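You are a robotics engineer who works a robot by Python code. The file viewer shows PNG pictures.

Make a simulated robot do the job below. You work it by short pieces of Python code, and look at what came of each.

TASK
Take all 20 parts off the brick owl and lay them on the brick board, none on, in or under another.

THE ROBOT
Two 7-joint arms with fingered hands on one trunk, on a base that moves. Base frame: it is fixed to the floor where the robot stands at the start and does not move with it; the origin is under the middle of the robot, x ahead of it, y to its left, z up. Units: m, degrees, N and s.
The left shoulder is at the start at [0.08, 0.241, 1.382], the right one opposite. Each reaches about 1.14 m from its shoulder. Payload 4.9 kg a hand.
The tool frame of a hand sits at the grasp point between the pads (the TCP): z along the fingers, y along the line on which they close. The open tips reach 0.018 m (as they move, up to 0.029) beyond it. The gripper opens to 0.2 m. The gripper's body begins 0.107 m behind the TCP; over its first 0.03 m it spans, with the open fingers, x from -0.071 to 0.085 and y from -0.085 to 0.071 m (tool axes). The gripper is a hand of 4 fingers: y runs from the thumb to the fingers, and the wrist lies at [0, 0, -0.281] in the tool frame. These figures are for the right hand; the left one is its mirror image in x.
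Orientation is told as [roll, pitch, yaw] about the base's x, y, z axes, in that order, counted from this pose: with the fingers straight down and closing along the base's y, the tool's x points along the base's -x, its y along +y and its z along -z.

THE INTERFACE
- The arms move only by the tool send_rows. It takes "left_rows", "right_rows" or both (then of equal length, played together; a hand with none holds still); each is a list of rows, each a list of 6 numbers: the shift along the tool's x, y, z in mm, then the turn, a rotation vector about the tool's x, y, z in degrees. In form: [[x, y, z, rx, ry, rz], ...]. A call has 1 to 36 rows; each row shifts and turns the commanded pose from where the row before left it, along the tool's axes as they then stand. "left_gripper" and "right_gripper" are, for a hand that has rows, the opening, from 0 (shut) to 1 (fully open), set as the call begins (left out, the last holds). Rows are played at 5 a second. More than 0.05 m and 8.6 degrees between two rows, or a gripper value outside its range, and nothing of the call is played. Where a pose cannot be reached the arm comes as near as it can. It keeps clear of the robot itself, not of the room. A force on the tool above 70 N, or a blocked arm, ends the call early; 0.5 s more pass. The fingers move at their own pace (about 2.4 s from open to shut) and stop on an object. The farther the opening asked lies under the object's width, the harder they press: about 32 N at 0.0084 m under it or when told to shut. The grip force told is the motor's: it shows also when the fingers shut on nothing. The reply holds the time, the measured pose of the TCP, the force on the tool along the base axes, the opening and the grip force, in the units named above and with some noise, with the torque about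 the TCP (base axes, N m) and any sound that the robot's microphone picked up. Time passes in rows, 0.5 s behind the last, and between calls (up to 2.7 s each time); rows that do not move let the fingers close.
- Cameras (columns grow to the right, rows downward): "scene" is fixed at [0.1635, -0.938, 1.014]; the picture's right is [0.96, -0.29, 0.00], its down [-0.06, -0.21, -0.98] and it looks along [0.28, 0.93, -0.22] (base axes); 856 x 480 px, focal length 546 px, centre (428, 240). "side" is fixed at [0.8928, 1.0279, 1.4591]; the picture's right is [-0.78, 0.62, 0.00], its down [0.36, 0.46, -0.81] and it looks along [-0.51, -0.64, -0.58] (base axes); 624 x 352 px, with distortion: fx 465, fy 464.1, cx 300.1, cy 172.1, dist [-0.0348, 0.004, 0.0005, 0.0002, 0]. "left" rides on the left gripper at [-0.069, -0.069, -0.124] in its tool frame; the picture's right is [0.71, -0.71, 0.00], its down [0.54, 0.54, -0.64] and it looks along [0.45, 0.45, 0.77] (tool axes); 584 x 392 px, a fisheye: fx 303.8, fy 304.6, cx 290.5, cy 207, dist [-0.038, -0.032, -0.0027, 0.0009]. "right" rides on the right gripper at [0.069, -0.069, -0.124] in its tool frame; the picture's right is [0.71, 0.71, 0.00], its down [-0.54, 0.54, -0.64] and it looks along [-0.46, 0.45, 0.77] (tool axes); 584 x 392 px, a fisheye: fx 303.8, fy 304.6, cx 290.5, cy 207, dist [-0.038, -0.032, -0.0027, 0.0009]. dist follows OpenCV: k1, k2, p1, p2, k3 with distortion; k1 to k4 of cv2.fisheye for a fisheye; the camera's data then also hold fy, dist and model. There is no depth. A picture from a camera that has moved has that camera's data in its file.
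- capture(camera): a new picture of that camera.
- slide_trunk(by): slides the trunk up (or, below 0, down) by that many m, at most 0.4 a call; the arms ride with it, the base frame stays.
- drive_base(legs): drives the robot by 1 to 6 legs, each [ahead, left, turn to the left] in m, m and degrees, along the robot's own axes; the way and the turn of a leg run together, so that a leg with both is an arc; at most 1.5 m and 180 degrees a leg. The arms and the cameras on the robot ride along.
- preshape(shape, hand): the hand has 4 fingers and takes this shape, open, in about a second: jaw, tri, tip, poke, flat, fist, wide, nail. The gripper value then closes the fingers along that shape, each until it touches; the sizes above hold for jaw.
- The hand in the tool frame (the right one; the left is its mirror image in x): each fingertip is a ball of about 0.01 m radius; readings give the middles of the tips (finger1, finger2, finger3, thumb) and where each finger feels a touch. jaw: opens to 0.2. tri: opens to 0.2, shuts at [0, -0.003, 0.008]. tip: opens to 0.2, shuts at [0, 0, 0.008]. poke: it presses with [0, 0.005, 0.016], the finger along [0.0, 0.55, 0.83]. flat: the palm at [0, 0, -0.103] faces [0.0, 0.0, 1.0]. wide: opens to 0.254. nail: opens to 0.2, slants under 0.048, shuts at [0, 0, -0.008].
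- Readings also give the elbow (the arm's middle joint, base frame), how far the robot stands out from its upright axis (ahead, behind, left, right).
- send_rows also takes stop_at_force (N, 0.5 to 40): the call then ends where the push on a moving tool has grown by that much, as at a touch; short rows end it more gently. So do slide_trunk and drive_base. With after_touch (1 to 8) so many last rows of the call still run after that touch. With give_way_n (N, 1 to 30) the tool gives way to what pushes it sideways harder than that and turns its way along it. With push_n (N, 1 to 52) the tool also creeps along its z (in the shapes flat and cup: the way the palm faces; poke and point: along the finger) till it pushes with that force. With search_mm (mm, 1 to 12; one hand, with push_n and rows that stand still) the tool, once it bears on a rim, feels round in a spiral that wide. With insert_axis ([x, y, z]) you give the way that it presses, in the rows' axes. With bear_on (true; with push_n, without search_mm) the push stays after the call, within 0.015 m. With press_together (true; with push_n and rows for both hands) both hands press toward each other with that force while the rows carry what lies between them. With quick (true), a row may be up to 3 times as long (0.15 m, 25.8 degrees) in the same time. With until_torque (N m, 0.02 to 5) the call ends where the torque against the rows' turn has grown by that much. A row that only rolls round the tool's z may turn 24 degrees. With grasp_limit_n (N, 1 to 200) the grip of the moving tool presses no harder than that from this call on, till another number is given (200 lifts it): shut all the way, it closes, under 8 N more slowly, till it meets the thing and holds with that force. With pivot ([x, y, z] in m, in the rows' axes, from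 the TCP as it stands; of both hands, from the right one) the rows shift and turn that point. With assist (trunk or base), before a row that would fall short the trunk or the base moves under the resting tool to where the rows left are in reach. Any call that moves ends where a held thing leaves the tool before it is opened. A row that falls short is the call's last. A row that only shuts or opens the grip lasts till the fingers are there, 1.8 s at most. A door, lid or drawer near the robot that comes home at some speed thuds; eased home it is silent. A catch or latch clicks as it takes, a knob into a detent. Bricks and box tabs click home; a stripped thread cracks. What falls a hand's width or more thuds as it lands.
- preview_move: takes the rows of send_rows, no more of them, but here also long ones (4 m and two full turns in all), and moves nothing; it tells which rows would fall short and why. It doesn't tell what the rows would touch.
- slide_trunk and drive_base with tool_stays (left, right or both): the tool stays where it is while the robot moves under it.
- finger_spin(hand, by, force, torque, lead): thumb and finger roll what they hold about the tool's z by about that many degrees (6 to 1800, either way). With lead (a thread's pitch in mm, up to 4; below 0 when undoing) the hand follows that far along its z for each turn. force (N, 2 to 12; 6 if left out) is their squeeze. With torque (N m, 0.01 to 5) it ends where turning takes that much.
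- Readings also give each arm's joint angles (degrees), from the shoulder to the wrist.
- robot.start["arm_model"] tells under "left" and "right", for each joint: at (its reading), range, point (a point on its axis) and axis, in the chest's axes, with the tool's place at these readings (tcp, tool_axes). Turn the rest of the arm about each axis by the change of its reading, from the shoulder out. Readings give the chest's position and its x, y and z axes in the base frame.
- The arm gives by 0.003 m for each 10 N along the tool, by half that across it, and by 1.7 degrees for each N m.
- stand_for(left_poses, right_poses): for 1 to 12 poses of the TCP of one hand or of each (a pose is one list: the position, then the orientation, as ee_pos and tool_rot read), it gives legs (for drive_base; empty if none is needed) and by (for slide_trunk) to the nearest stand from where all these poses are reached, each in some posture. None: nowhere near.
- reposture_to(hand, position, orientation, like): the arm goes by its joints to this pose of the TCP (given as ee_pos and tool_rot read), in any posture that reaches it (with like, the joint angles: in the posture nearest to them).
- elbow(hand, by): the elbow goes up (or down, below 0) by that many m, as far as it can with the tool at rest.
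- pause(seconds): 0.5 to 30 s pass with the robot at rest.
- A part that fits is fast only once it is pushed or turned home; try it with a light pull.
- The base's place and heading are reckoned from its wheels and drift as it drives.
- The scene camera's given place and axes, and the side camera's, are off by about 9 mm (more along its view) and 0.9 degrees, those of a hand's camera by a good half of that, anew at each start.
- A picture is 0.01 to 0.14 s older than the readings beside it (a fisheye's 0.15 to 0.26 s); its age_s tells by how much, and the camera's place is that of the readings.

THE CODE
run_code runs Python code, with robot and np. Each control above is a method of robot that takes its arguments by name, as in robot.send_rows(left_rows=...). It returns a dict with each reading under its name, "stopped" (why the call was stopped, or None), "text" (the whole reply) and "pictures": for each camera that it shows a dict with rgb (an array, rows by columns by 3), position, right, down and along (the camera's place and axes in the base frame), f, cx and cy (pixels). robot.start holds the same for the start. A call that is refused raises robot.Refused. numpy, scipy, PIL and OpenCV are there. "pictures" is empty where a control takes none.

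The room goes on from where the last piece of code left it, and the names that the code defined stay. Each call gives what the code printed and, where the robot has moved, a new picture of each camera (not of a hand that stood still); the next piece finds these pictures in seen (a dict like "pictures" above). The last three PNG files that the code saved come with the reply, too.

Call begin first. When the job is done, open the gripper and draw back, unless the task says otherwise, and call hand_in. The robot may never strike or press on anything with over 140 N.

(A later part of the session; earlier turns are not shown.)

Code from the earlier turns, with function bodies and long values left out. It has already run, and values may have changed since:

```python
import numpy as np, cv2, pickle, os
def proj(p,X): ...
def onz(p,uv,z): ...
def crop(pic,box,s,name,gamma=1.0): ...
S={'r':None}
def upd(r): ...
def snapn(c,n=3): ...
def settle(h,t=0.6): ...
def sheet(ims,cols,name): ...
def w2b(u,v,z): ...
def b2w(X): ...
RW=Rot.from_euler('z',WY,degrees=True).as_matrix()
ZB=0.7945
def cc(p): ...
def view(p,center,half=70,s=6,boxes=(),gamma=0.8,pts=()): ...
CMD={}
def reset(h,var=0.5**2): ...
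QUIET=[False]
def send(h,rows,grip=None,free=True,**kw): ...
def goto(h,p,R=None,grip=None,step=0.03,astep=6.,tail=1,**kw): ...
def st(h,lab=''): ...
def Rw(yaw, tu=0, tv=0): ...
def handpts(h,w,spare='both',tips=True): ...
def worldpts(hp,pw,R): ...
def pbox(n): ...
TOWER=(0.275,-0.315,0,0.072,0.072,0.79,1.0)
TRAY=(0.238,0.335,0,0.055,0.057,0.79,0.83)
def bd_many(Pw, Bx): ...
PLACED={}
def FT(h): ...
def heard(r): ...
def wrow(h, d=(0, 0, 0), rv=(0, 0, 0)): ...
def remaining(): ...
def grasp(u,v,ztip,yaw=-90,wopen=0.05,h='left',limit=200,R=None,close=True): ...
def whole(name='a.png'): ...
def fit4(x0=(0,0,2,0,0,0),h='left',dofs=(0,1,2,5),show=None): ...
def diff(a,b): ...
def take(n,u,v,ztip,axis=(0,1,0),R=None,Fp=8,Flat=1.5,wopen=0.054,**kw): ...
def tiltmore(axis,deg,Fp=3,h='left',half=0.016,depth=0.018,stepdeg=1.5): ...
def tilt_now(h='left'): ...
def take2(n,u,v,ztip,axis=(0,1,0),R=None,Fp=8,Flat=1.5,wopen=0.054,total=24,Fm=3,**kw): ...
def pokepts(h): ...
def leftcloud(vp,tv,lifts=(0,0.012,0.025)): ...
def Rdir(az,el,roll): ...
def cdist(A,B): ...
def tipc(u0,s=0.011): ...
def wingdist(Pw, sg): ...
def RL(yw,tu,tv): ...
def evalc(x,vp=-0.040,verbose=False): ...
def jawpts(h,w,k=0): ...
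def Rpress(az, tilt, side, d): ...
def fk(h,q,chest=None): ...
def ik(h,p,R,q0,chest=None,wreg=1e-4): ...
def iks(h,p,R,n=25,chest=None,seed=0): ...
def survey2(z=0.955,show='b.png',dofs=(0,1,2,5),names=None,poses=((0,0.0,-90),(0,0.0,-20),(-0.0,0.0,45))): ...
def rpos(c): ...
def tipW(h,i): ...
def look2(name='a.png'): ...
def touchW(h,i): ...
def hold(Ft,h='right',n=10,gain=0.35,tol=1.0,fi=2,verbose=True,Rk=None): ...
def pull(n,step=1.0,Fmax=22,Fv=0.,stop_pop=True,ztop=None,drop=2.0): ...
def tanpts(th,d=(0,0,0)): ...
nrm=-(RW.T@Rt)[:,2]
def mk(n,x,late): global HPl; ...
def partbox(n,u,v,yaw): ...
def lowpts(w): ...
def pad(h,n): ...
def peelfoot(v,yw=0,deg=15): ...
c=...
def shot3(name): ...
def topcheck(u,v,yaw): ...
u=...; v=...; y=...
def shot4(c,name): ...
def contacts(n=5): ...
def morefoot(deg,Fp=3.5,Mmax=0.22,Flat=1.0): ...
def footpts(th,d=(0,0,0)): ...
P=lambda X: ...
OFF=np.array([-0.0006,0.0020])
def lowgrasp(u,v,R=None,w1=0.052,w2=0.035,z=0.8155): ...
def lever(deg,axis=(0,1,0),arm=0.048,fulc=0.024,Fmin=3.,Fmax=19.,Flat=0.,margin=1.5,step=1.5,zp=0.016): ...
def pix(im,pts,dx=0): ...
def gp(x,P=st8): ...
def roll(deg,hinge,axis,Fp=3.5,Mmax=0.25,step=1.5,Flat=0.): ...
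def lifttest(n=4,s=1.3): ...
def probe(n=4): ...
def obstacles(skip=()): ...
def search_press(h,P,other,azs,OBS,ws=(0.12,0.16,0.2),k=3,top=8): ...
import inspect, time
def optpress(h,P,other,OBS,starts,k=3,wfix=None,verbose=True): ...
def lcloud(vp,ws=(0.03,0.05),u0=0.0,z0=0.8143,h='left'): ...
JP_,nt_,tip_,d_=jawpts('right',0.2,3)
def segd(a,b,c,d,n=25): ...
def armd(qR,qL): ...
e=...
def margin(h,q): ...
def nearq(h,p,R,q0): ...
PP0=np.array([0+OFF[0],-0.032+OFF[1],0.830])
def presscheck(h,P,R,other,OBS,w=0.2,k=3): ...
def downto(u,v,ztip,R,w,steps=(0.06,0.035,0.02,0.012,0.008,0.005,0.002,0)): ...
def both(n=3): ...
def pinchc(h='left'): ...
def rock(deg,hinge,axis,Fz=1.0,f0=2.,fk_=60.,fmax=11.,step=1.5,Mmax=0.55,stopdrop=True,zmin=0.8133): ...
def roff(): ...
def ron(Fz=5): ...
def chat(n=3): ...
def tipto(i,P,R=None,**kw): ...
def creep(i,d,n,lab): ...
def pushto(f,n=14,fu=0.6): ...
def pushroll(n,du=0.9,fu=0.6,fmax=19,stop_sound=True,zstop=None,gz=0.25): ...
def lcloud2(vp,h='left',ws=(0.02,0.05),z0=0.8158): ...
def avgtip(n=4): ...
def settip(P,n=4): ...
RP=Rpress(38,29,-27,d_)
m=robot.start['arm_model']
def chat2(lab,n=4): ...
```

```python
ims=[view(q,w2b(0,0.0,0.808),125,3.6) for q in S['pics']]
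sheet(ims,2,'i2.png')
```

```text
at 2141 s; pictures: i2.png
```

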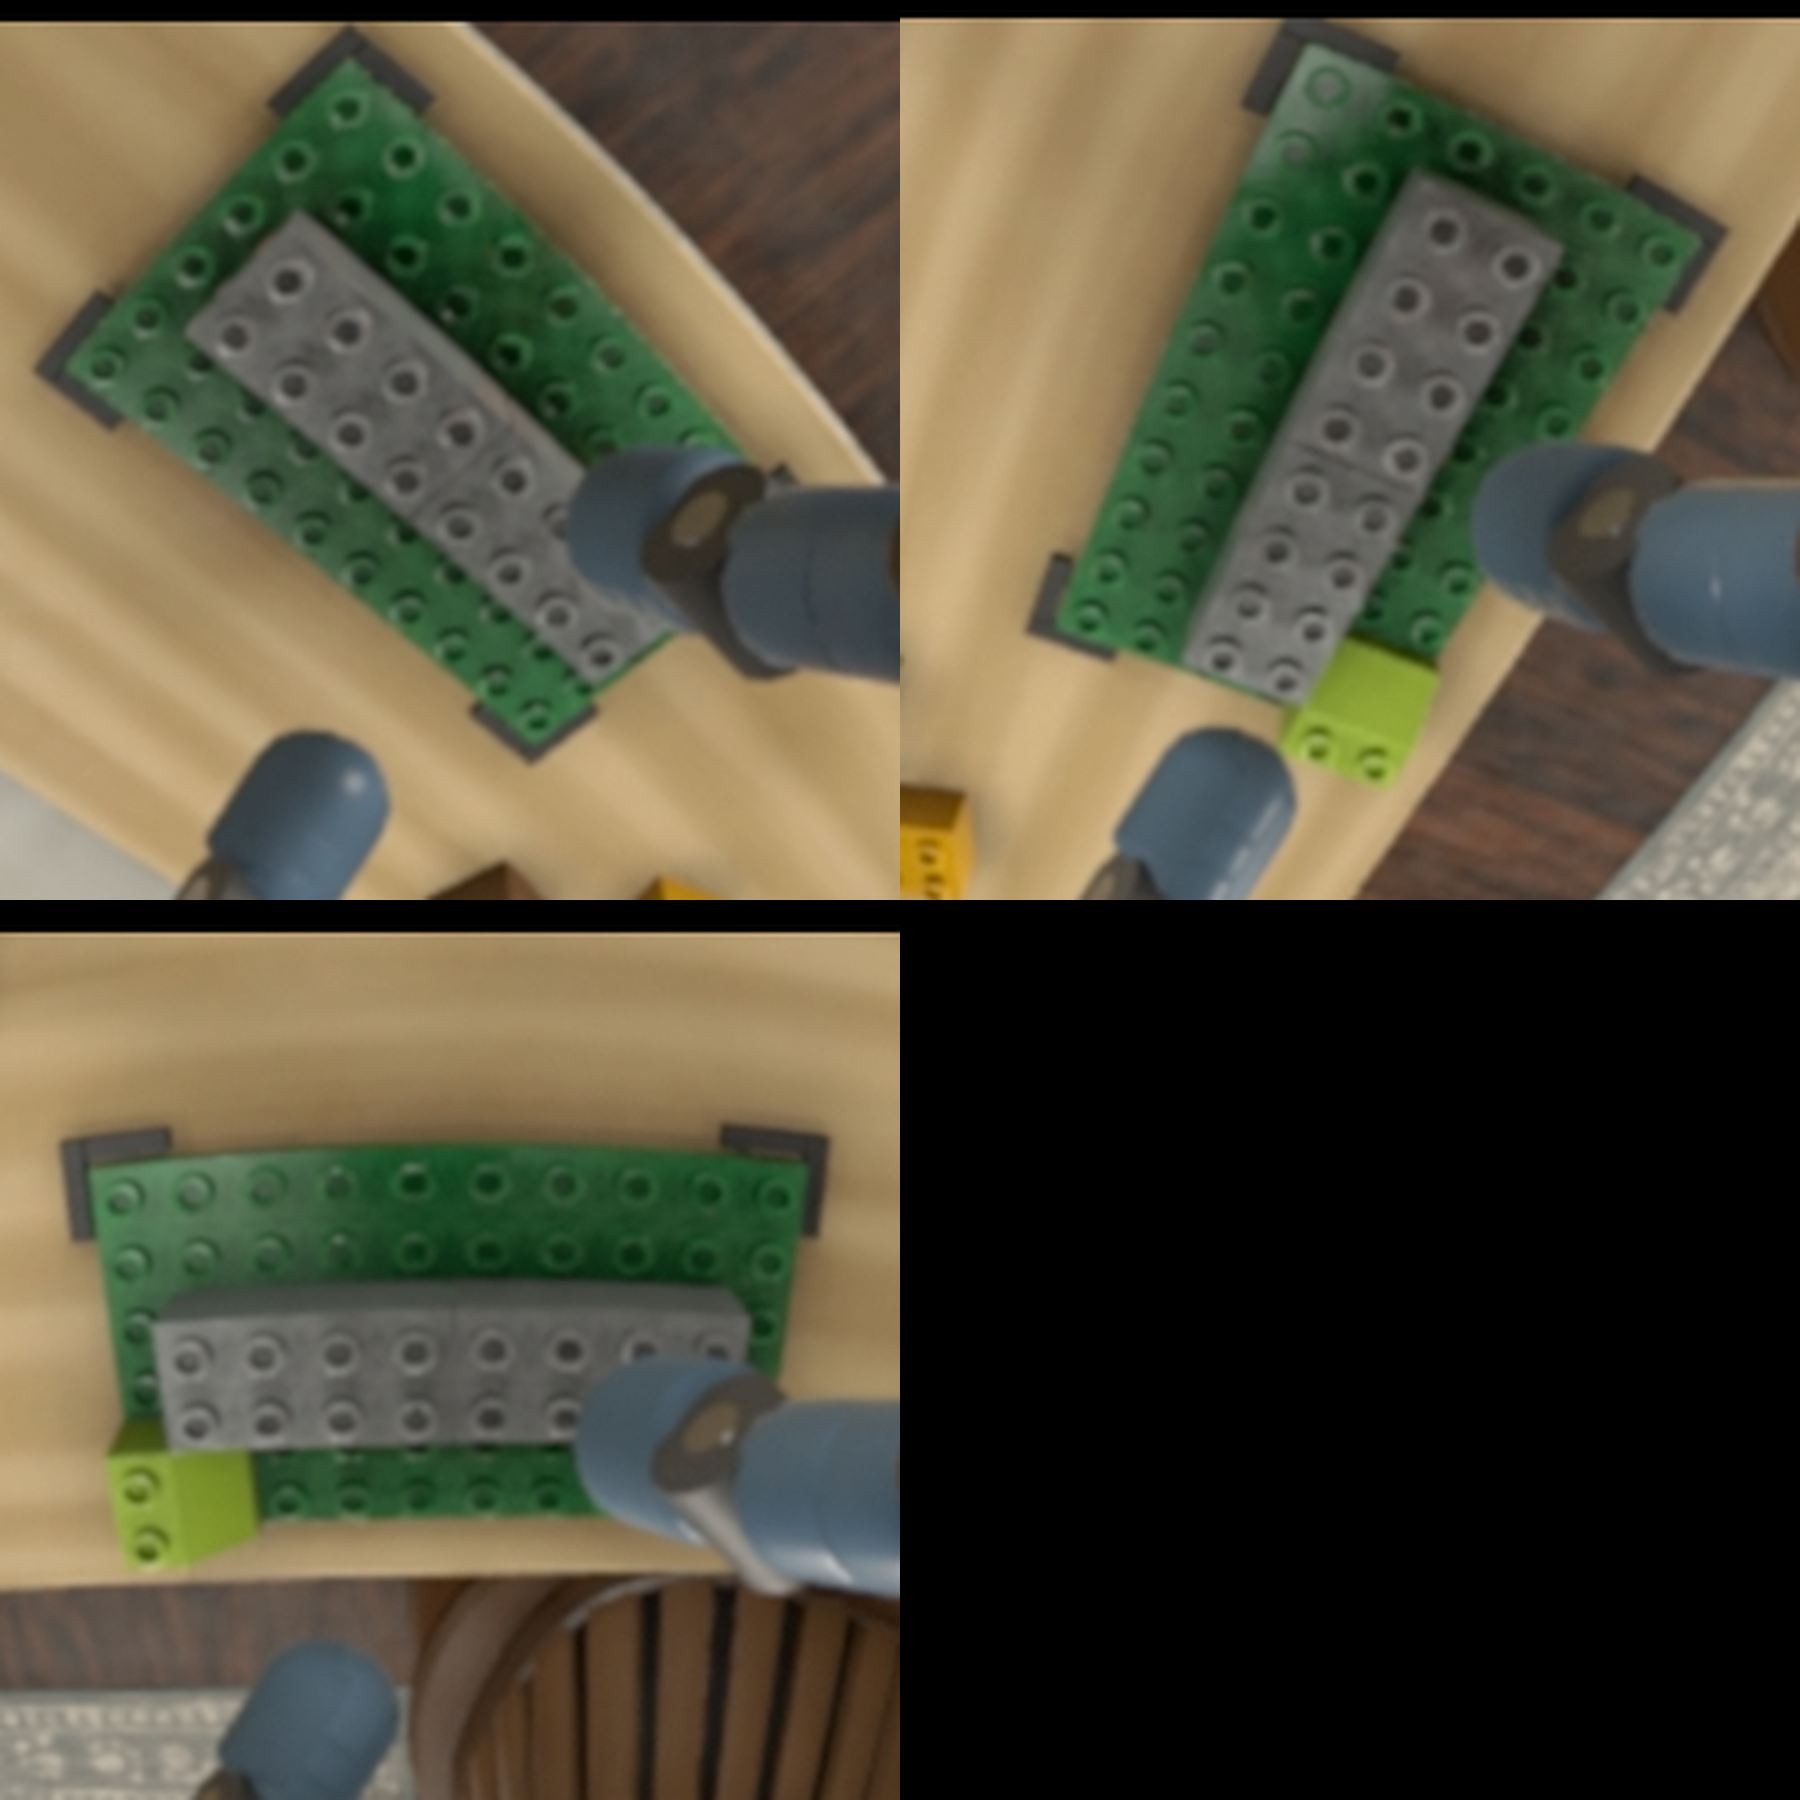

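```python
OFF[:]=(-0.0001,-0.0011); PP0=np.array([OFF[0],-0.032+OFF[1],0.830])
goto('left',w2b(0.06,0.16,0.93),Rw(-20),step=0.02,astep=7)
goto('right',rpos(PP0+[0,0,0.04]),RP,step=0.02); ron(4); chat2('control',6); roff()
def pickcheck(n,ztip,w=(0.028,0.05),yaws=(0,90,180,270)):
    u,v,y=PLACED[n]; O=np.array([partbox(k,*PLACED[k]) for k in PLACED if k!=n]+[TOWER,TRAY]+[pbox(k) for k in remaining()]); o=[]
    for dy in yaws:
        d=min(bd_many(worldpts(handpts('left',ww),np.array([u,v,ztip+0.008]),Rw(y+dy))[None],O).min() for ww in w); o.append((round((y+dy+180)%360-180),round(d*1000,1)))
    return o
for n in ['yelR','yelL','wingR','earL','br3L','br3R','cr2','cr4','br6']: print(n,np.round(PLACED[n],3),pickcheck(n,ZB+0.012))
```

```text
right on [-0.3  0.   3. ] [ -1.3 -29.4 826.5]
control [(0.15, True), (0.42, False), (0.4, False), (0.41, False), (0.35, False), (0.37, False)] [-0.8  0.   3. ] 826.4
right off [ -0.8 -31.2 839.4] [-0.1  0.   0.1]
yelR [ 0.065  0.172 16.297] [(16, np.float64(-1.8)), (106, np.float64(2.5)), (-164, np.float64(-1.8)), (-74, np.float64(2.5))]
yelL [  0.121   0.214 -94.606] [(-95, np.float64(-7.2)), (-5, np.float64(1.7)), (85, np.float64(-7.2)), (175, np.float64(1.7))]
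wingR [ 0.103  0.122 -9.604] [(-10, np.float64(12.9)), (80, np.float64(-6.7)), (170, np.float64(12.9)), (-100, np.float64(-6.7))]
earL [  0.092   0.263 -77.294] [(-77, np.float64(-12.5)), (13, np.float64(-26.4)), (103, np.float64(-12.5)), (-167, np.float64(-26.4))]
br3L [   0.034    0.349 -115.208] [(-115, np.float64(-8.7)), (-25, np.float64(5.1)), (65, np.float64(-8.7)), (155, np.float64(5.1))]
br3R [ 0.106  0.368 43.481] [(43, np.float64(22.6)), (133, np.float64(-14.6)), (-137, np.float64(22.6)), (-47, np.float64(-14.6))]
cr2 [-0.029  0.377 20.036] [(20, np.float64(10.9)), (110, np.float64(9.9)), (-160, np.float64(10.9)), (-70, np.float64(9.9))]
cr4 [   0.108   -0.259 -132.044] [(-132, np.float64(-8.4)), (-42, np.float64(-25.8)), (48, np.float64(-34.5)), (138, np.float64(-25.8))]
br6 [  0.084  -0.351 -67.225] [(-67, np.float64(-4.0)), (23, np.float64(-27.5)), (113, np.float64(-4.0)), (-157, np.float64(-27.5))]
at 2165 s; pictures: scene, right, left, side
```

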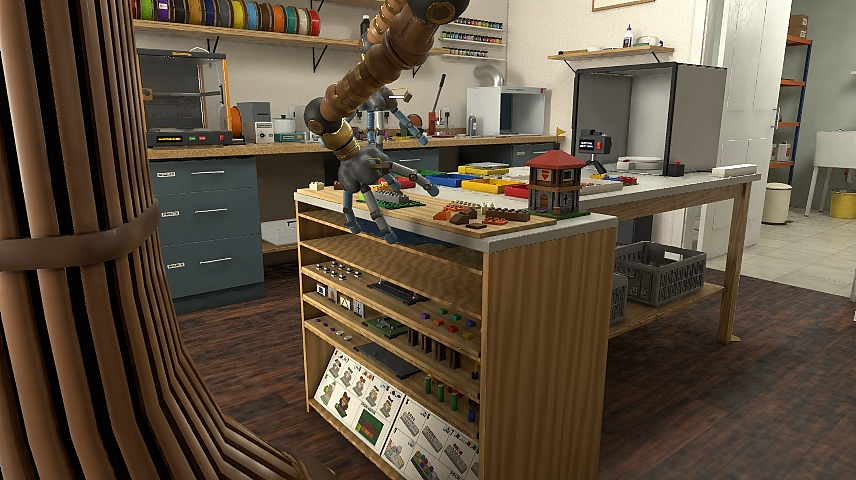

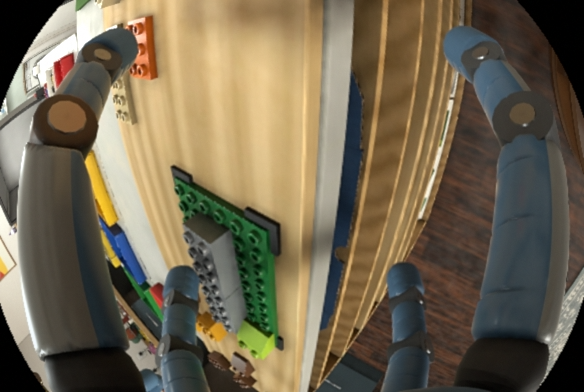

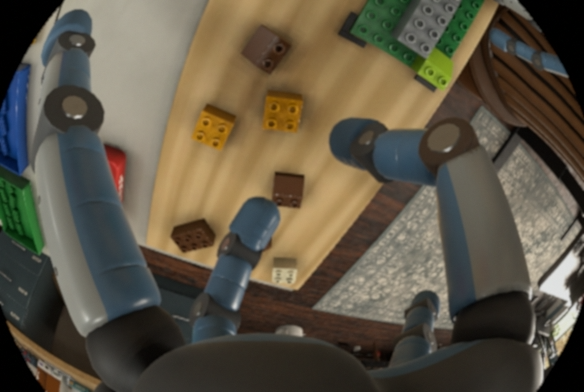

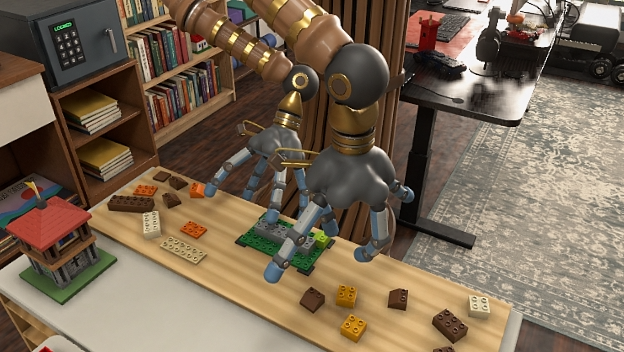

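```python
from PIL import ImageDraw
def overlay(p,s,box=None,names=None):
    q=cc(p); box=box or (0,0,p['rgb'].shape[1],p['rgb'].shape[0]); im=crop(p,box,s,None,0.85); d=ImageDraw.Draw(im)
    for n in (names or PLACED):
        u,v,y,a,b,z0,z1=partbox(n,*PLACED[n]); yy=y if abs(y)<7 and False else None
        c,s_=np.cos(np.radians(PLACED[n][2])),np.sin(np.radians(PLACED[n][2]))
        pts=[w2b(u+c*i*a-s_*j*b,v+s_*i*a+c*j*b,ZB) for i,j in ((1,1),(1,-1),(-1,-1),(-1,1),(1,1))]
        P2=[((x+.5-box[0])*s,(y_+.5-box[1])*s) for x,y_ in proj(q,pts)]; d.line(P2,fill=(0,255,255)); d.text(P2[0],n,fill=(255,255,255))
    return im
overlay(snapn('side',3),4,(80,150,530,352)).save('i3.png')
overlay(snapn('left',2),3,(100,0,480,330)).save('i4.png')
print(partbox('earL',*PLACED['earL']))
```

```text
(np.float64(0.09211054894075424), np.float64(0.26336328447343094), np.float64(-77.2935275849379), 0.016, 0.016, 0.7945, np.float64(0.8177))
at 2165 s; pictures: i3.png, i4.png
```

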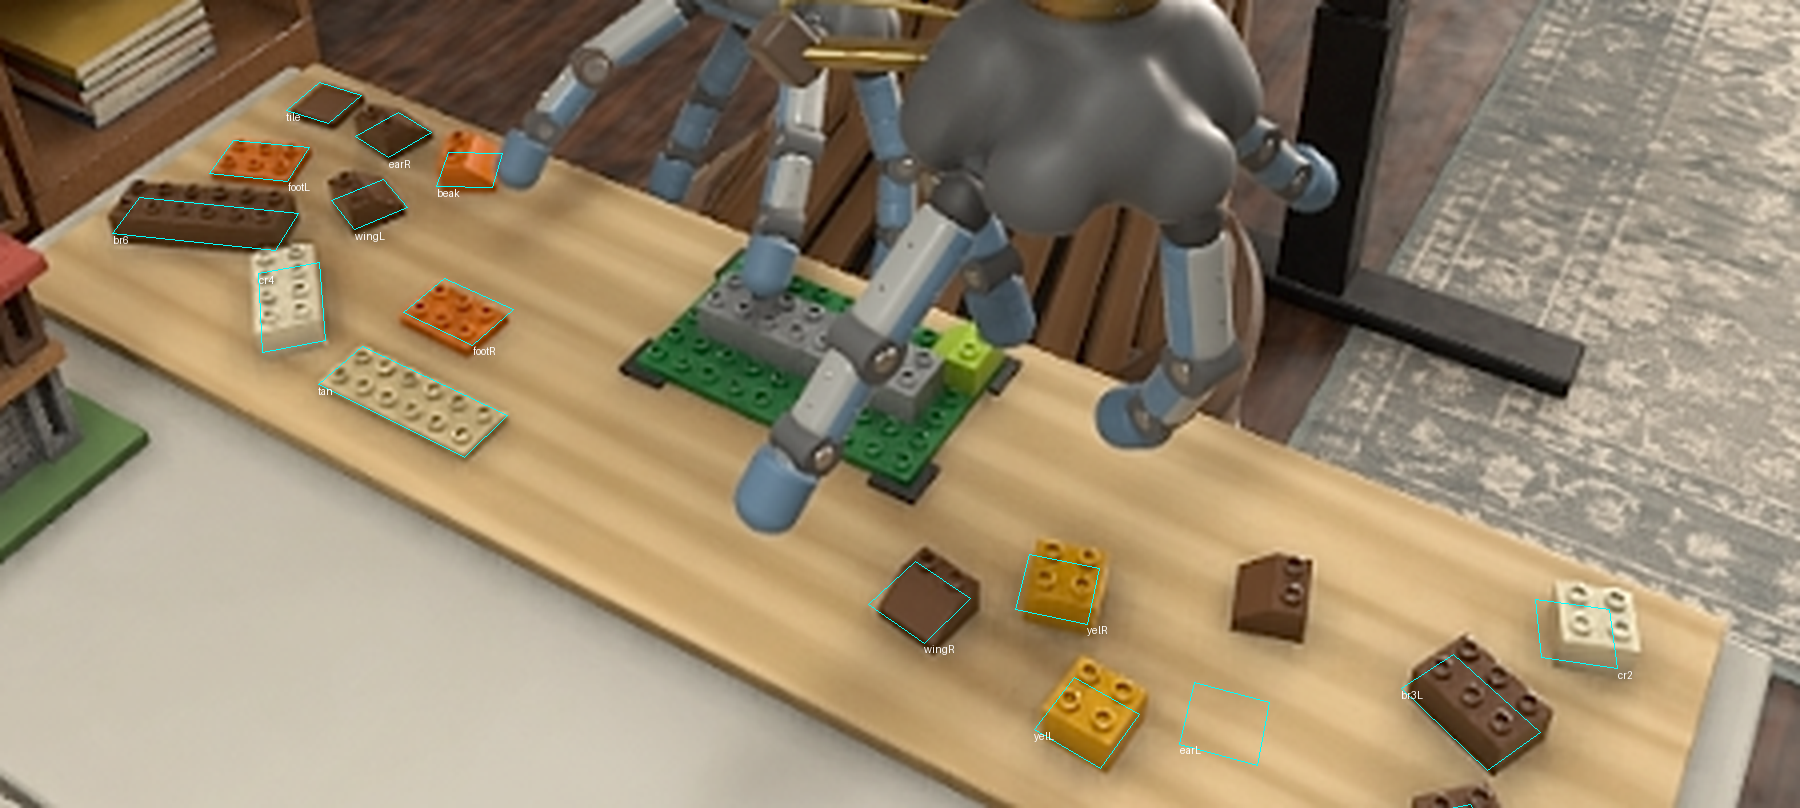

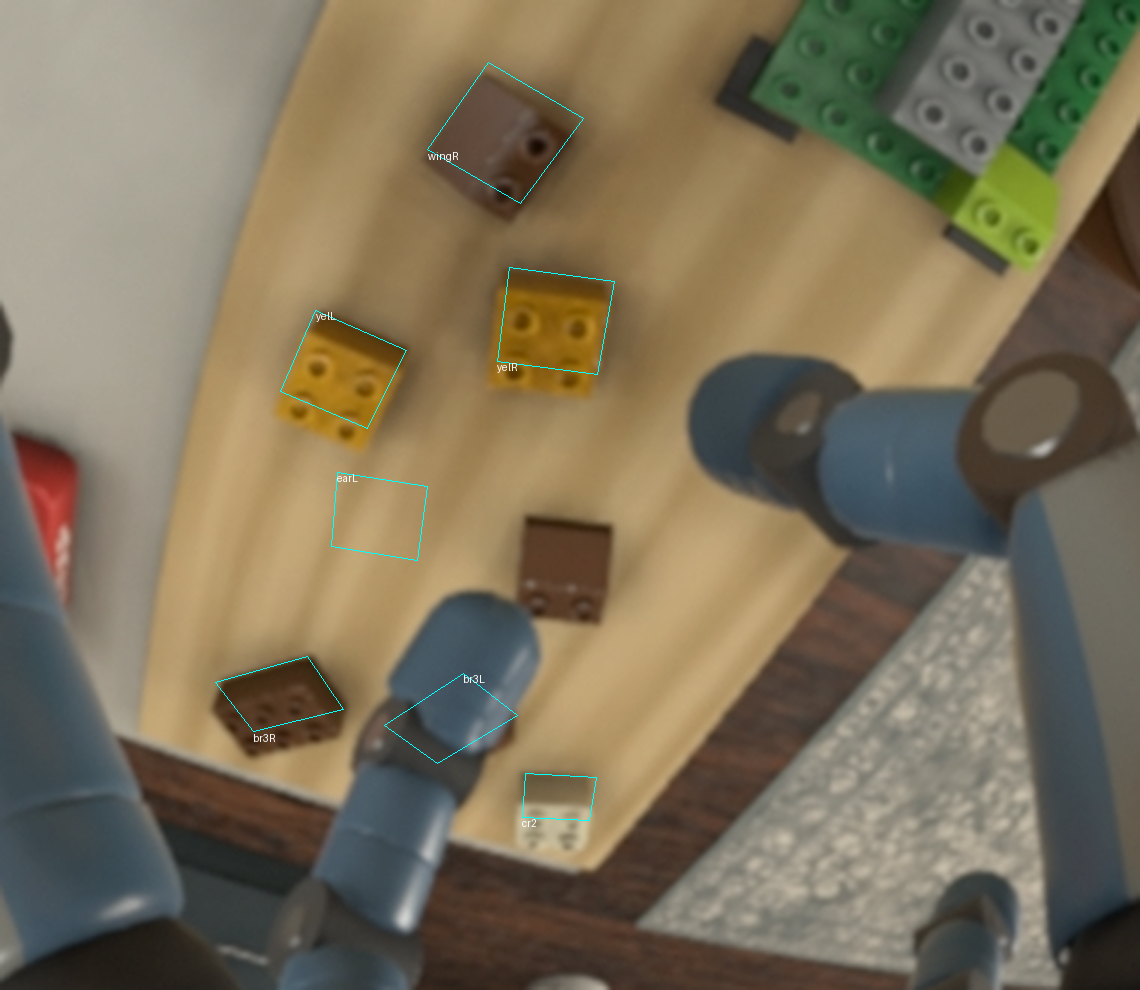

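```python
q=cc(snapn('left',2)); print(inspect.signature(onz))
a=[b2w(onz(q,((x+.0)/3+100-.5,y/3-.5),ZB+0.003)) for x,y in ((527,517),(612,524))]; print(np.round(a,4))
a=np.array(a)[:,:2]; e=a[0]-a[1]; print(np.linalg.norm(e)); e/=np.linalg.norm(e); nrm=np.array([-e[1],e[0]]); c=a.mean(0)+nrm*0.016
PLACED['earL']=np.array([c[0],c[1],np.degrees(np.arctan2(e[1],e[0]))-90]); print(PLACED['earL'])
print(pickcheck('br3R',ZB+0.0125))
u,v,y=PLACED['br3R']
if grasp(u,v,ZB+0.0130,yaw=y,wopen=0.048,limit=12):
    probe(2); send('left',[wrow('left',(0,0,4))]*3+[wrow('left',(0,0,10))]*4+[[0]*6]*2,free=False); st('left')
shot4((u,v,0.83),'i5.png')
```

```text
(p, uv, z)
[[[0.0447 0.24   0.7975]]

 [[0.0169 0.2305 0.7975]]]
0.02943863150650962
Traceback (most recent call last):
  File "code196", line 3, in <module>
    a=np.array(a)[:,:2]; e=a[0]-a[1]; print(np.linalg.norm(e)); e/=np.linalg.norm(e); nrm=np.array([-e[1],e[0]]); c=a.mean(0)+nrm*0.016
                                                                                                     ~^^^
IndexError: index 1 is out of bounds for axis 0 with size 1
at 2165 s; pictures: none, as the robot has not moved
```

```python
a=np.array([[0.0447,0.24],[0.0169,0.2305]]); e=a[0]-a[1]; e/=np.linalg.norm(e); nrm=np.array([-e[1],e[0]]); c=a.mean(0)+nrm*0.016
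PLACED['earL']=np.array([c[0],c[1],np.degrees(np.arctan2(e[1],e[0]))-90]); print(PLACED['earL'])
print(pickcheck('br3R',ZB+0.0125))
u,v,y=PLACED['br3R']
if grasp(u,v,ZB+0.0130,yaw=y,wopen=0.048,limit=12):
    probe(2); send('left',[wrow('left',(0,0,4))]*3+[wrow('left',(0,0,10))]*4+[[0]*6]*2,free=False); st('left')
shot4((u,v,0.83),'i5.png')
```

```text
[  0.0256   0.2504 -71.1333]
[(43, np.float64(1.6)), (133, np.float64(-14.6)), (-137, np.float64(1.6)), (-47, np.float64(-14.6))]
at t=2174.1 cmd=[105.8 367.8 814. ] W=[106.1 368.4 812.9] rpy=[ 0.1  0.  43.4] F=[0.6 0.5 0.1] T=[ 0.01 -0.   -0.02] w=47.9 g=0.1 touch=None
shut t=2175.8 cmd=[105.8 367.8 814. ] W=[106.4 367.5 814.9] rpy=[-0.  -0.  43.3] F=[ 0.2 -0.3  2.3] T=[-0.06  0.04  0.01] w=14.8 g=12.1 touch=[None, [-0.7, 17.9, 8.4], None, [-0.5, -13.3, 8.6]]
   w 14.3 g 11.7 gap 18.5 tipz [8.7 9. ] F [-0.8  0.2  3.2] T [0.06 0.04 0.  ] [None, None, None, None] []
   w 14.3 g 11.7 gap 18.5 tipz [10.4  9. ] F [-0.6 -2.4  9. ] T [-0.01  0.    0.01] [None, None, None, None] []
 t=2178.9 cmd=[105.8 367.8 866. ] W=[106.  367.7 865.6] rpy=[-0.  -0.  43.4] F=[0.1 0.3 0.3] T=[-0.01 -0.02 -0.02] w=14.1 g=11.9 touch=[None, [1.0, 18.3, 10.3], None, [0.3, -12.4, 8.2]]
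at 2179 s; pictures: scene, left, side, i5.png
```

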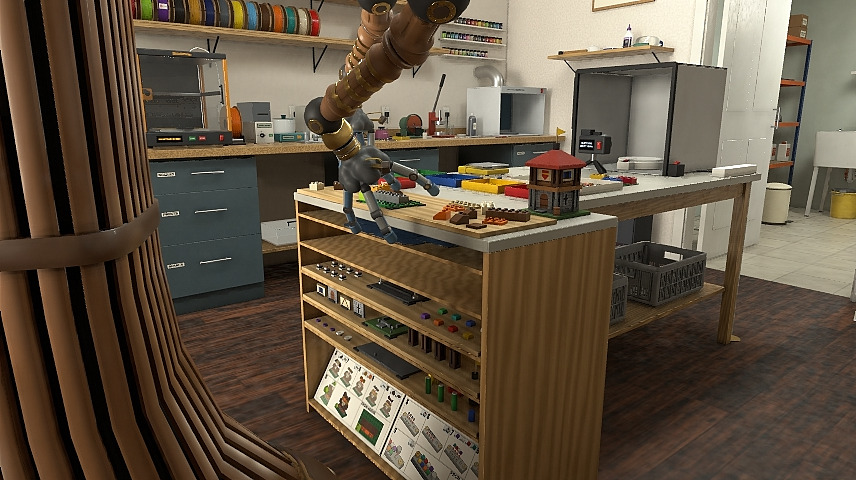

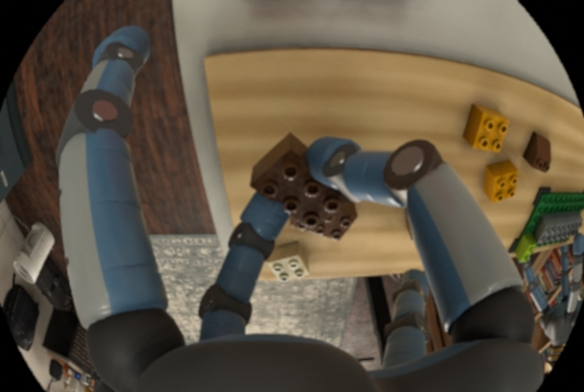

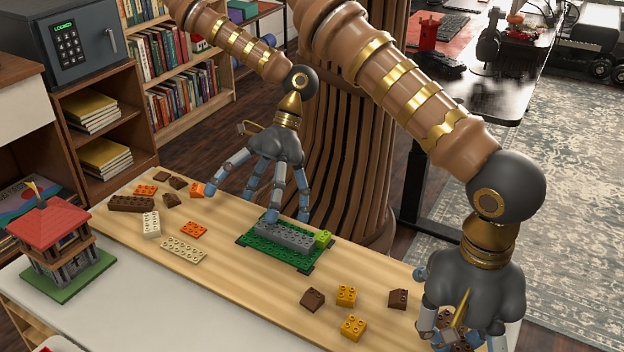

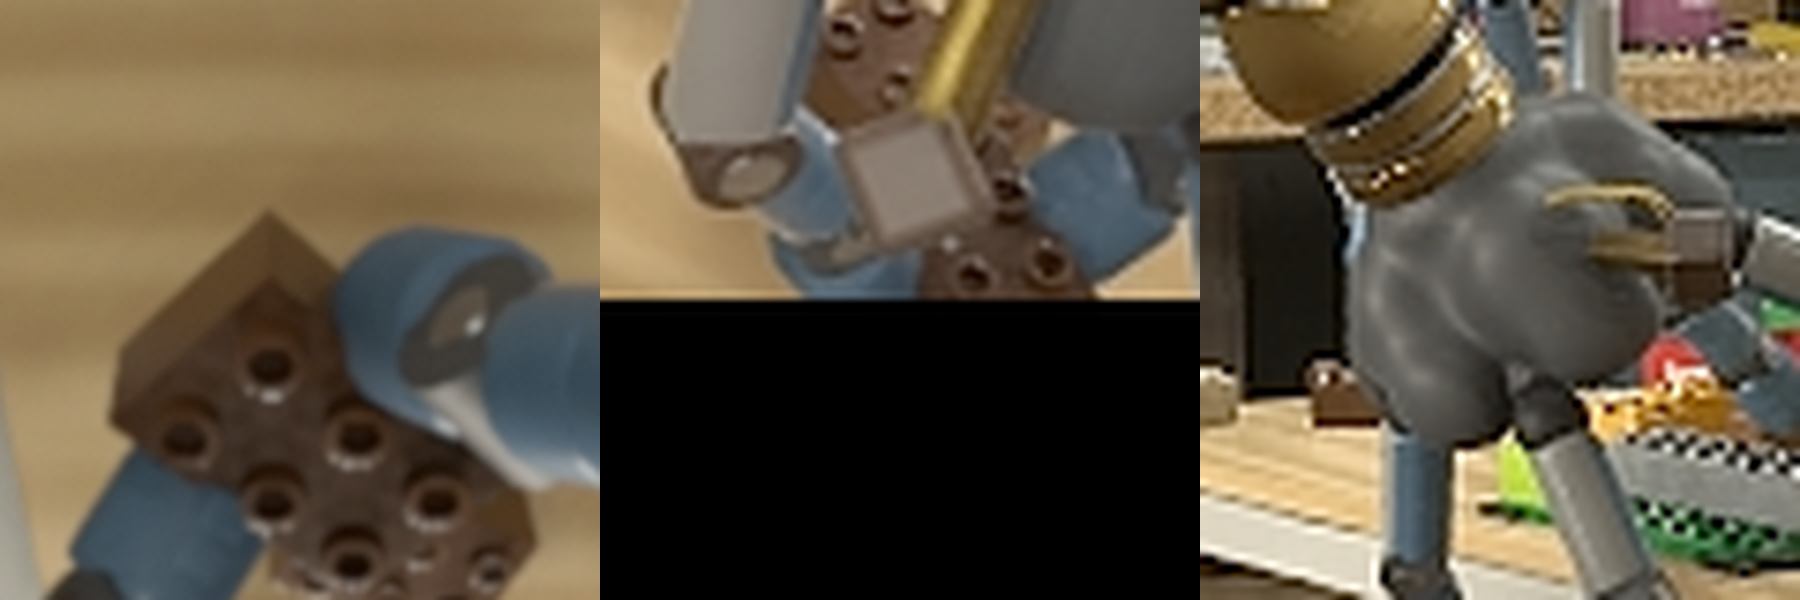

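```python
ron(4); chat2('one part in the air',6); probe(2); roff()
```

```text
right on [0.1 0.5 3.5] [ -0.7 -32.8 827.9]
one part in the air [(0.23, True), (0.27, True), (0.26, True), (0.29, True), (0.23, True), (0.26, True)] [0.5 0.9 3.9] 827.9
   w 13.6 g 12.1 gap 19.5 tipz [9.1 9. ] F [-0.7  0.4  1.3] T [-0.04 -0.04  0.04] [None, None, None, None] []
   w 13.6 g 12.1 gap 19.5 tipz [9.1 9. ] F [-0.2 -0.7 -1.6] T [-0.   -0.01  0.  ] [None, array([ 92.8, 381.3, 855.6]), None, array([114.8, 358.3, 856.5])] []
right off [ -0.5 -31.8 836.6] [-0.3 -0.2 -0.2]
at 2193 s; pictures: scene, side
```

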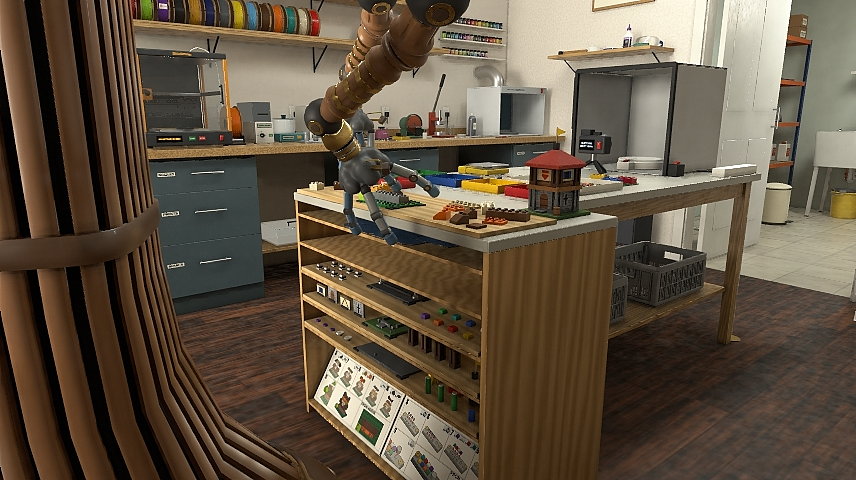

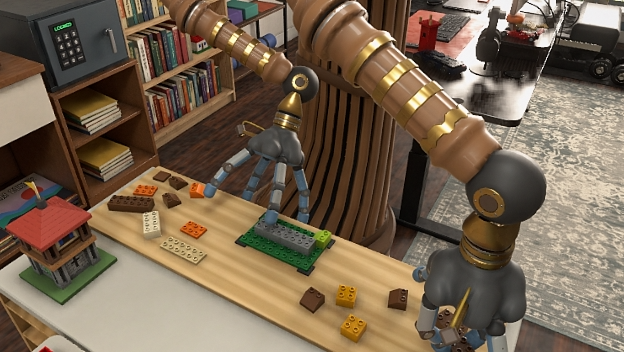

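```python
def samp(lab,n=8):
    o=''
    t0=time.time()
    for i in range(n):
        r=settle('right',0.5+0.037*i); o+=('R' if touchW('right',2) is not None else '-')+('L' if touchW('left',1) is not None else '-')+('%+.1f '%(np.array(r['left_contact_force'])[2]))
    print(lab,o,'gap %.1f'%((r['left_fingertips'][1][1]-r['left_fingertips'][3][1])*1000-20),'Rz %.1f'%(tipW('right',2)[2]*1000))
samp('right off'); ron(4); samp('right on'); roff(); samp('right off')
```

```text
right off -L+0.9 -L-0.3 -L-0.2 -L+0.4 -L-0.5 -L+0.2 -L+0.3 -L-0.5  gap 17.7 Rz 836.4
right on [-0.4  0.1  3.4] [ -0.9 -31.2 826.4]
right on RL-0.4 --+1.0 ---0.2 --+0.4 --+0.6 --+0.8 --+0.8 --+0.8  gap 19.2 Rz 826.4
right off [ -2.3 -32.6 832.9] [-0.4  0.8  0.9]
right off -L+0.2 -L+0.4 -L-0.7 -L-0.1 -L+0.2 -L-0.3 -L-0.1 -L-0.6  gap 19.2 Rz 832.8
at 2221 s; pictures: scene, side
```

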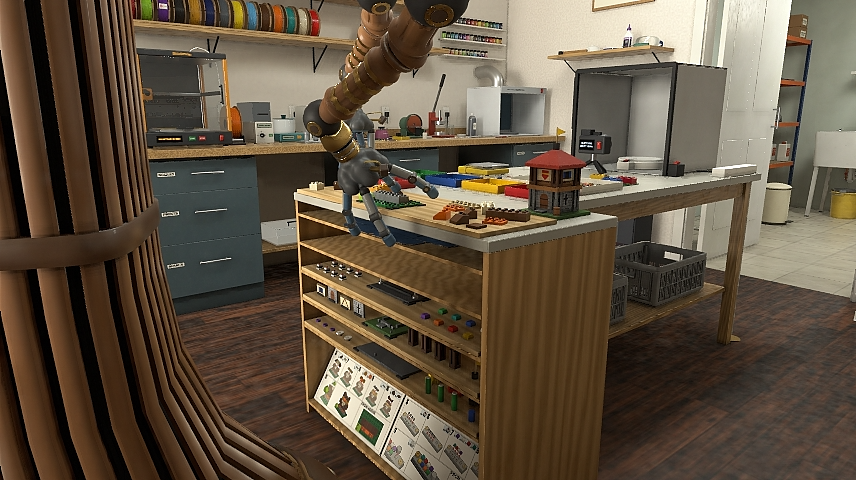

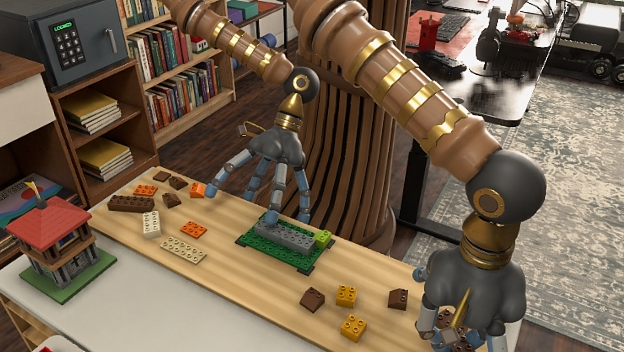

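```python
def setdown(u,v,yaw,zsurf,hgrip,wopen=0.046,h='left',Fstop=1.2,lift=0.05):
    R=Rw(yaw); c=CMD[h]; goto(h,np.r_[c['p'][:2],max(c['p'][2],0.895)],step=0.015); goto(h,w2b(u,v,0.895),R,step=0.025,astep=7)
    z0=zsurf+hgrip+0.009; goto(h,w2b(u,v,z0+0.02),R,step=0.015,stop_at_force=3); goto(h,w2b(u,v,z0+0.005),R,step=0.005,stop_at_force=3)
    QUIET[0]=True; o=[]
    for i in range(9):
        send(h,[wrow(h,(0,0,-1.0))]+[[0]*6]*3,free=False); f=FT(h)[0][2]; o.append(round(float(f),1))
        if f>Fstop: break
    print('down',o,'tip z %.1f'%(tipW(h,1)[2]*1000))
    if f<=Fstop: QUIET[0]=False; return False
    send(h,[[0]*6]*4,grip=wopen/0.2,free=False); hs=heard(S['r']); send(h,[wrow(h,(0,0,4))]*3+[wrow(h,(0,0,lift*1000/4))]*4,free=False); QUIET[0]=False; st(h,str(hs)); return True
PARKED={}
if setdown(0.215,0.15,-90,0.785,0.012): PARKED['br3R']=(0.215,0.15,-90); HOME={'br3R':PLACED.pop('br3R')}
goto('left',w2b(0.12,0.15,0.95),Rw(-90),step=0.02)
ron(4); samp('right on, one parked'); roff()
shot4((0.2,0.15,0.79),'i6.png')
```

```text
down [-0.0, -0.2, -0.1, -0.1, -0.2, 0.1, -0.1, 1.0, 1.1] tip z 792.3
right on [-0.9  0.1  3.5] [ -0.1 -30.8 825.3]
right on, one parked --+0.4 RL-0.8 RL-1.0 RL-0.6 RL+0.3 RL-0.2 RL-1.3 RL+0.7  gap 19.4 Rz 825.9
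right off [ -1.3 -31.7 837.3] [-0.1 -0.5  0.6]
at 2263 s; pictures: scene, left, side, i6.png
```

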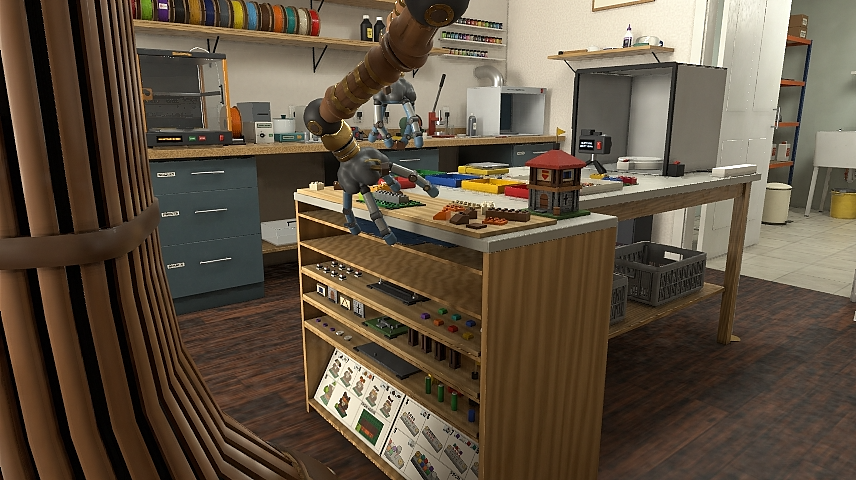

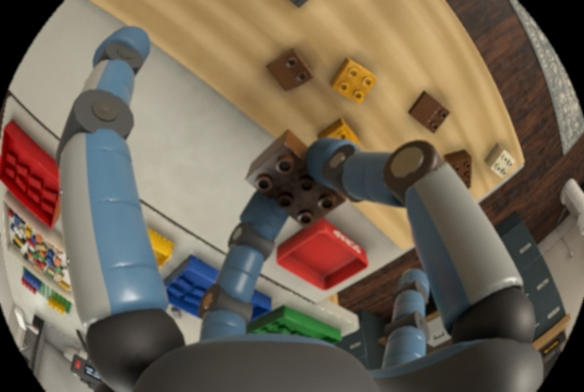

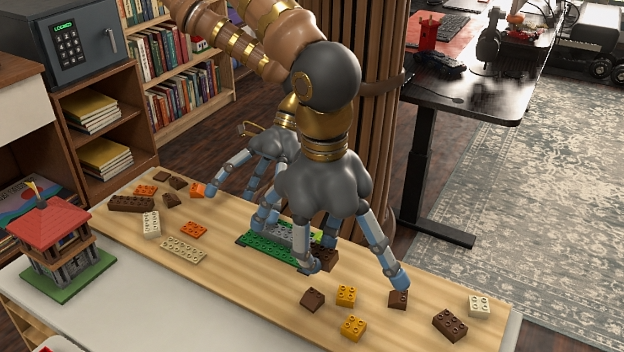

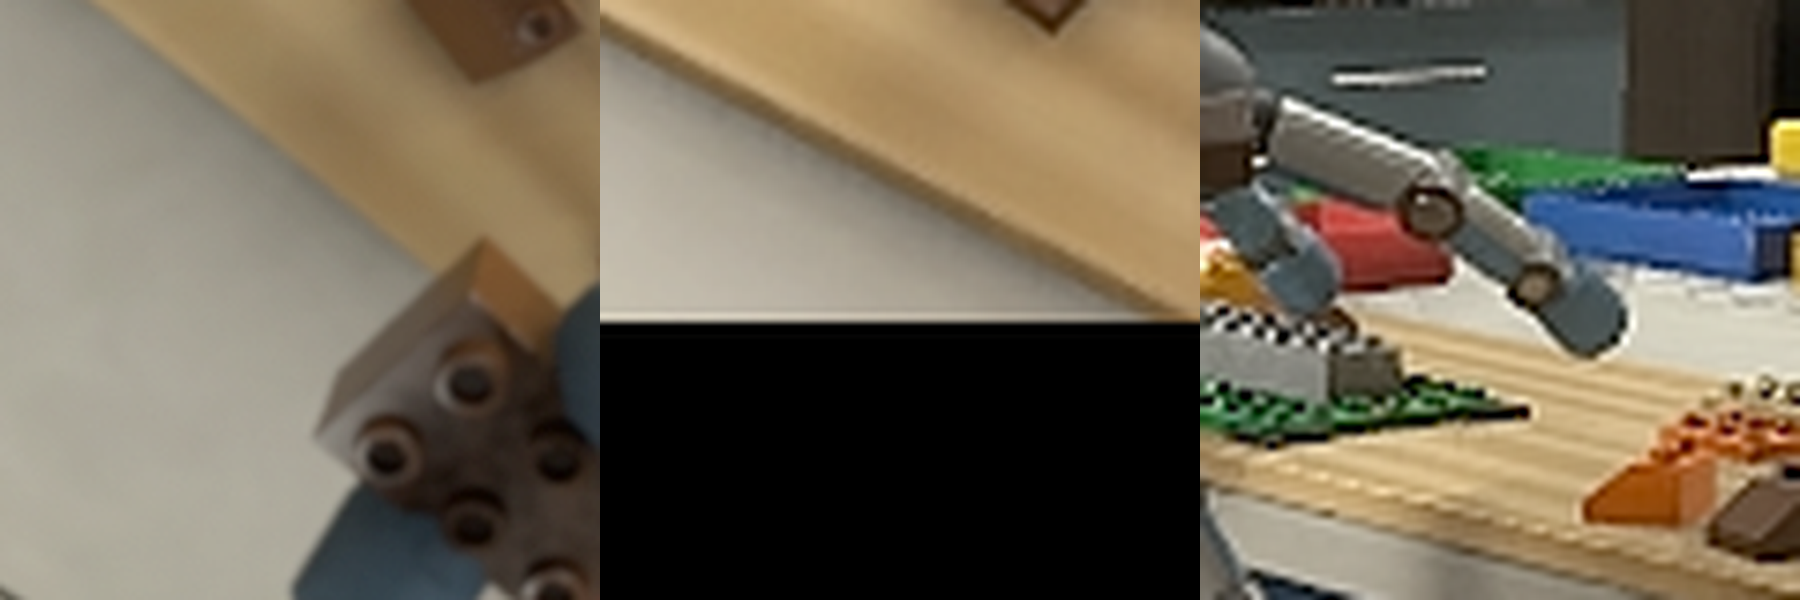

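```python
reset('left')
if setdown(0.215,0.15,-90,0.7815,0.011,Fstop=0.8): PARKED['br3R']=(0.215,0.15,-90); HOME={'br3R':PLACED.pop('br3R')}
goto('left',w2b(0.14,0.15,0.95),Rw(-90),step=0.02)
ron(4); samp('right on, one parked'); roff()
shot4((0.2,0.15,0.79),'i7.png')
```

```text
down [-0.1, 0.4, 0.4, 0.9] tip z 793.5
[] t=2276.9 cmd=[215.3 149.7 864.1] W=[215.6 148.6 865.1] rpy=[ -0.1  -0.1 -90.1] F=[-0.1  0.4  0. ] T=[ 0.03  0.01 -0.01] w=44.7 g=0.1 touch=None
right on [-0.2  0.9  4. ] [ -1.1 -31.  826.9]
right on, one parked R--0.3 R--0.2 R--0.7 R--0.6 R-+0.2 R-+0.1 R-+0.0 R-+0.2  gap 45.2 Rz 827.7
right off [  1.2 -32.5 837.1] [-0.8 -0.4 -0.2]
at 2296 s; pictures: scene, left, side, i7.png
```

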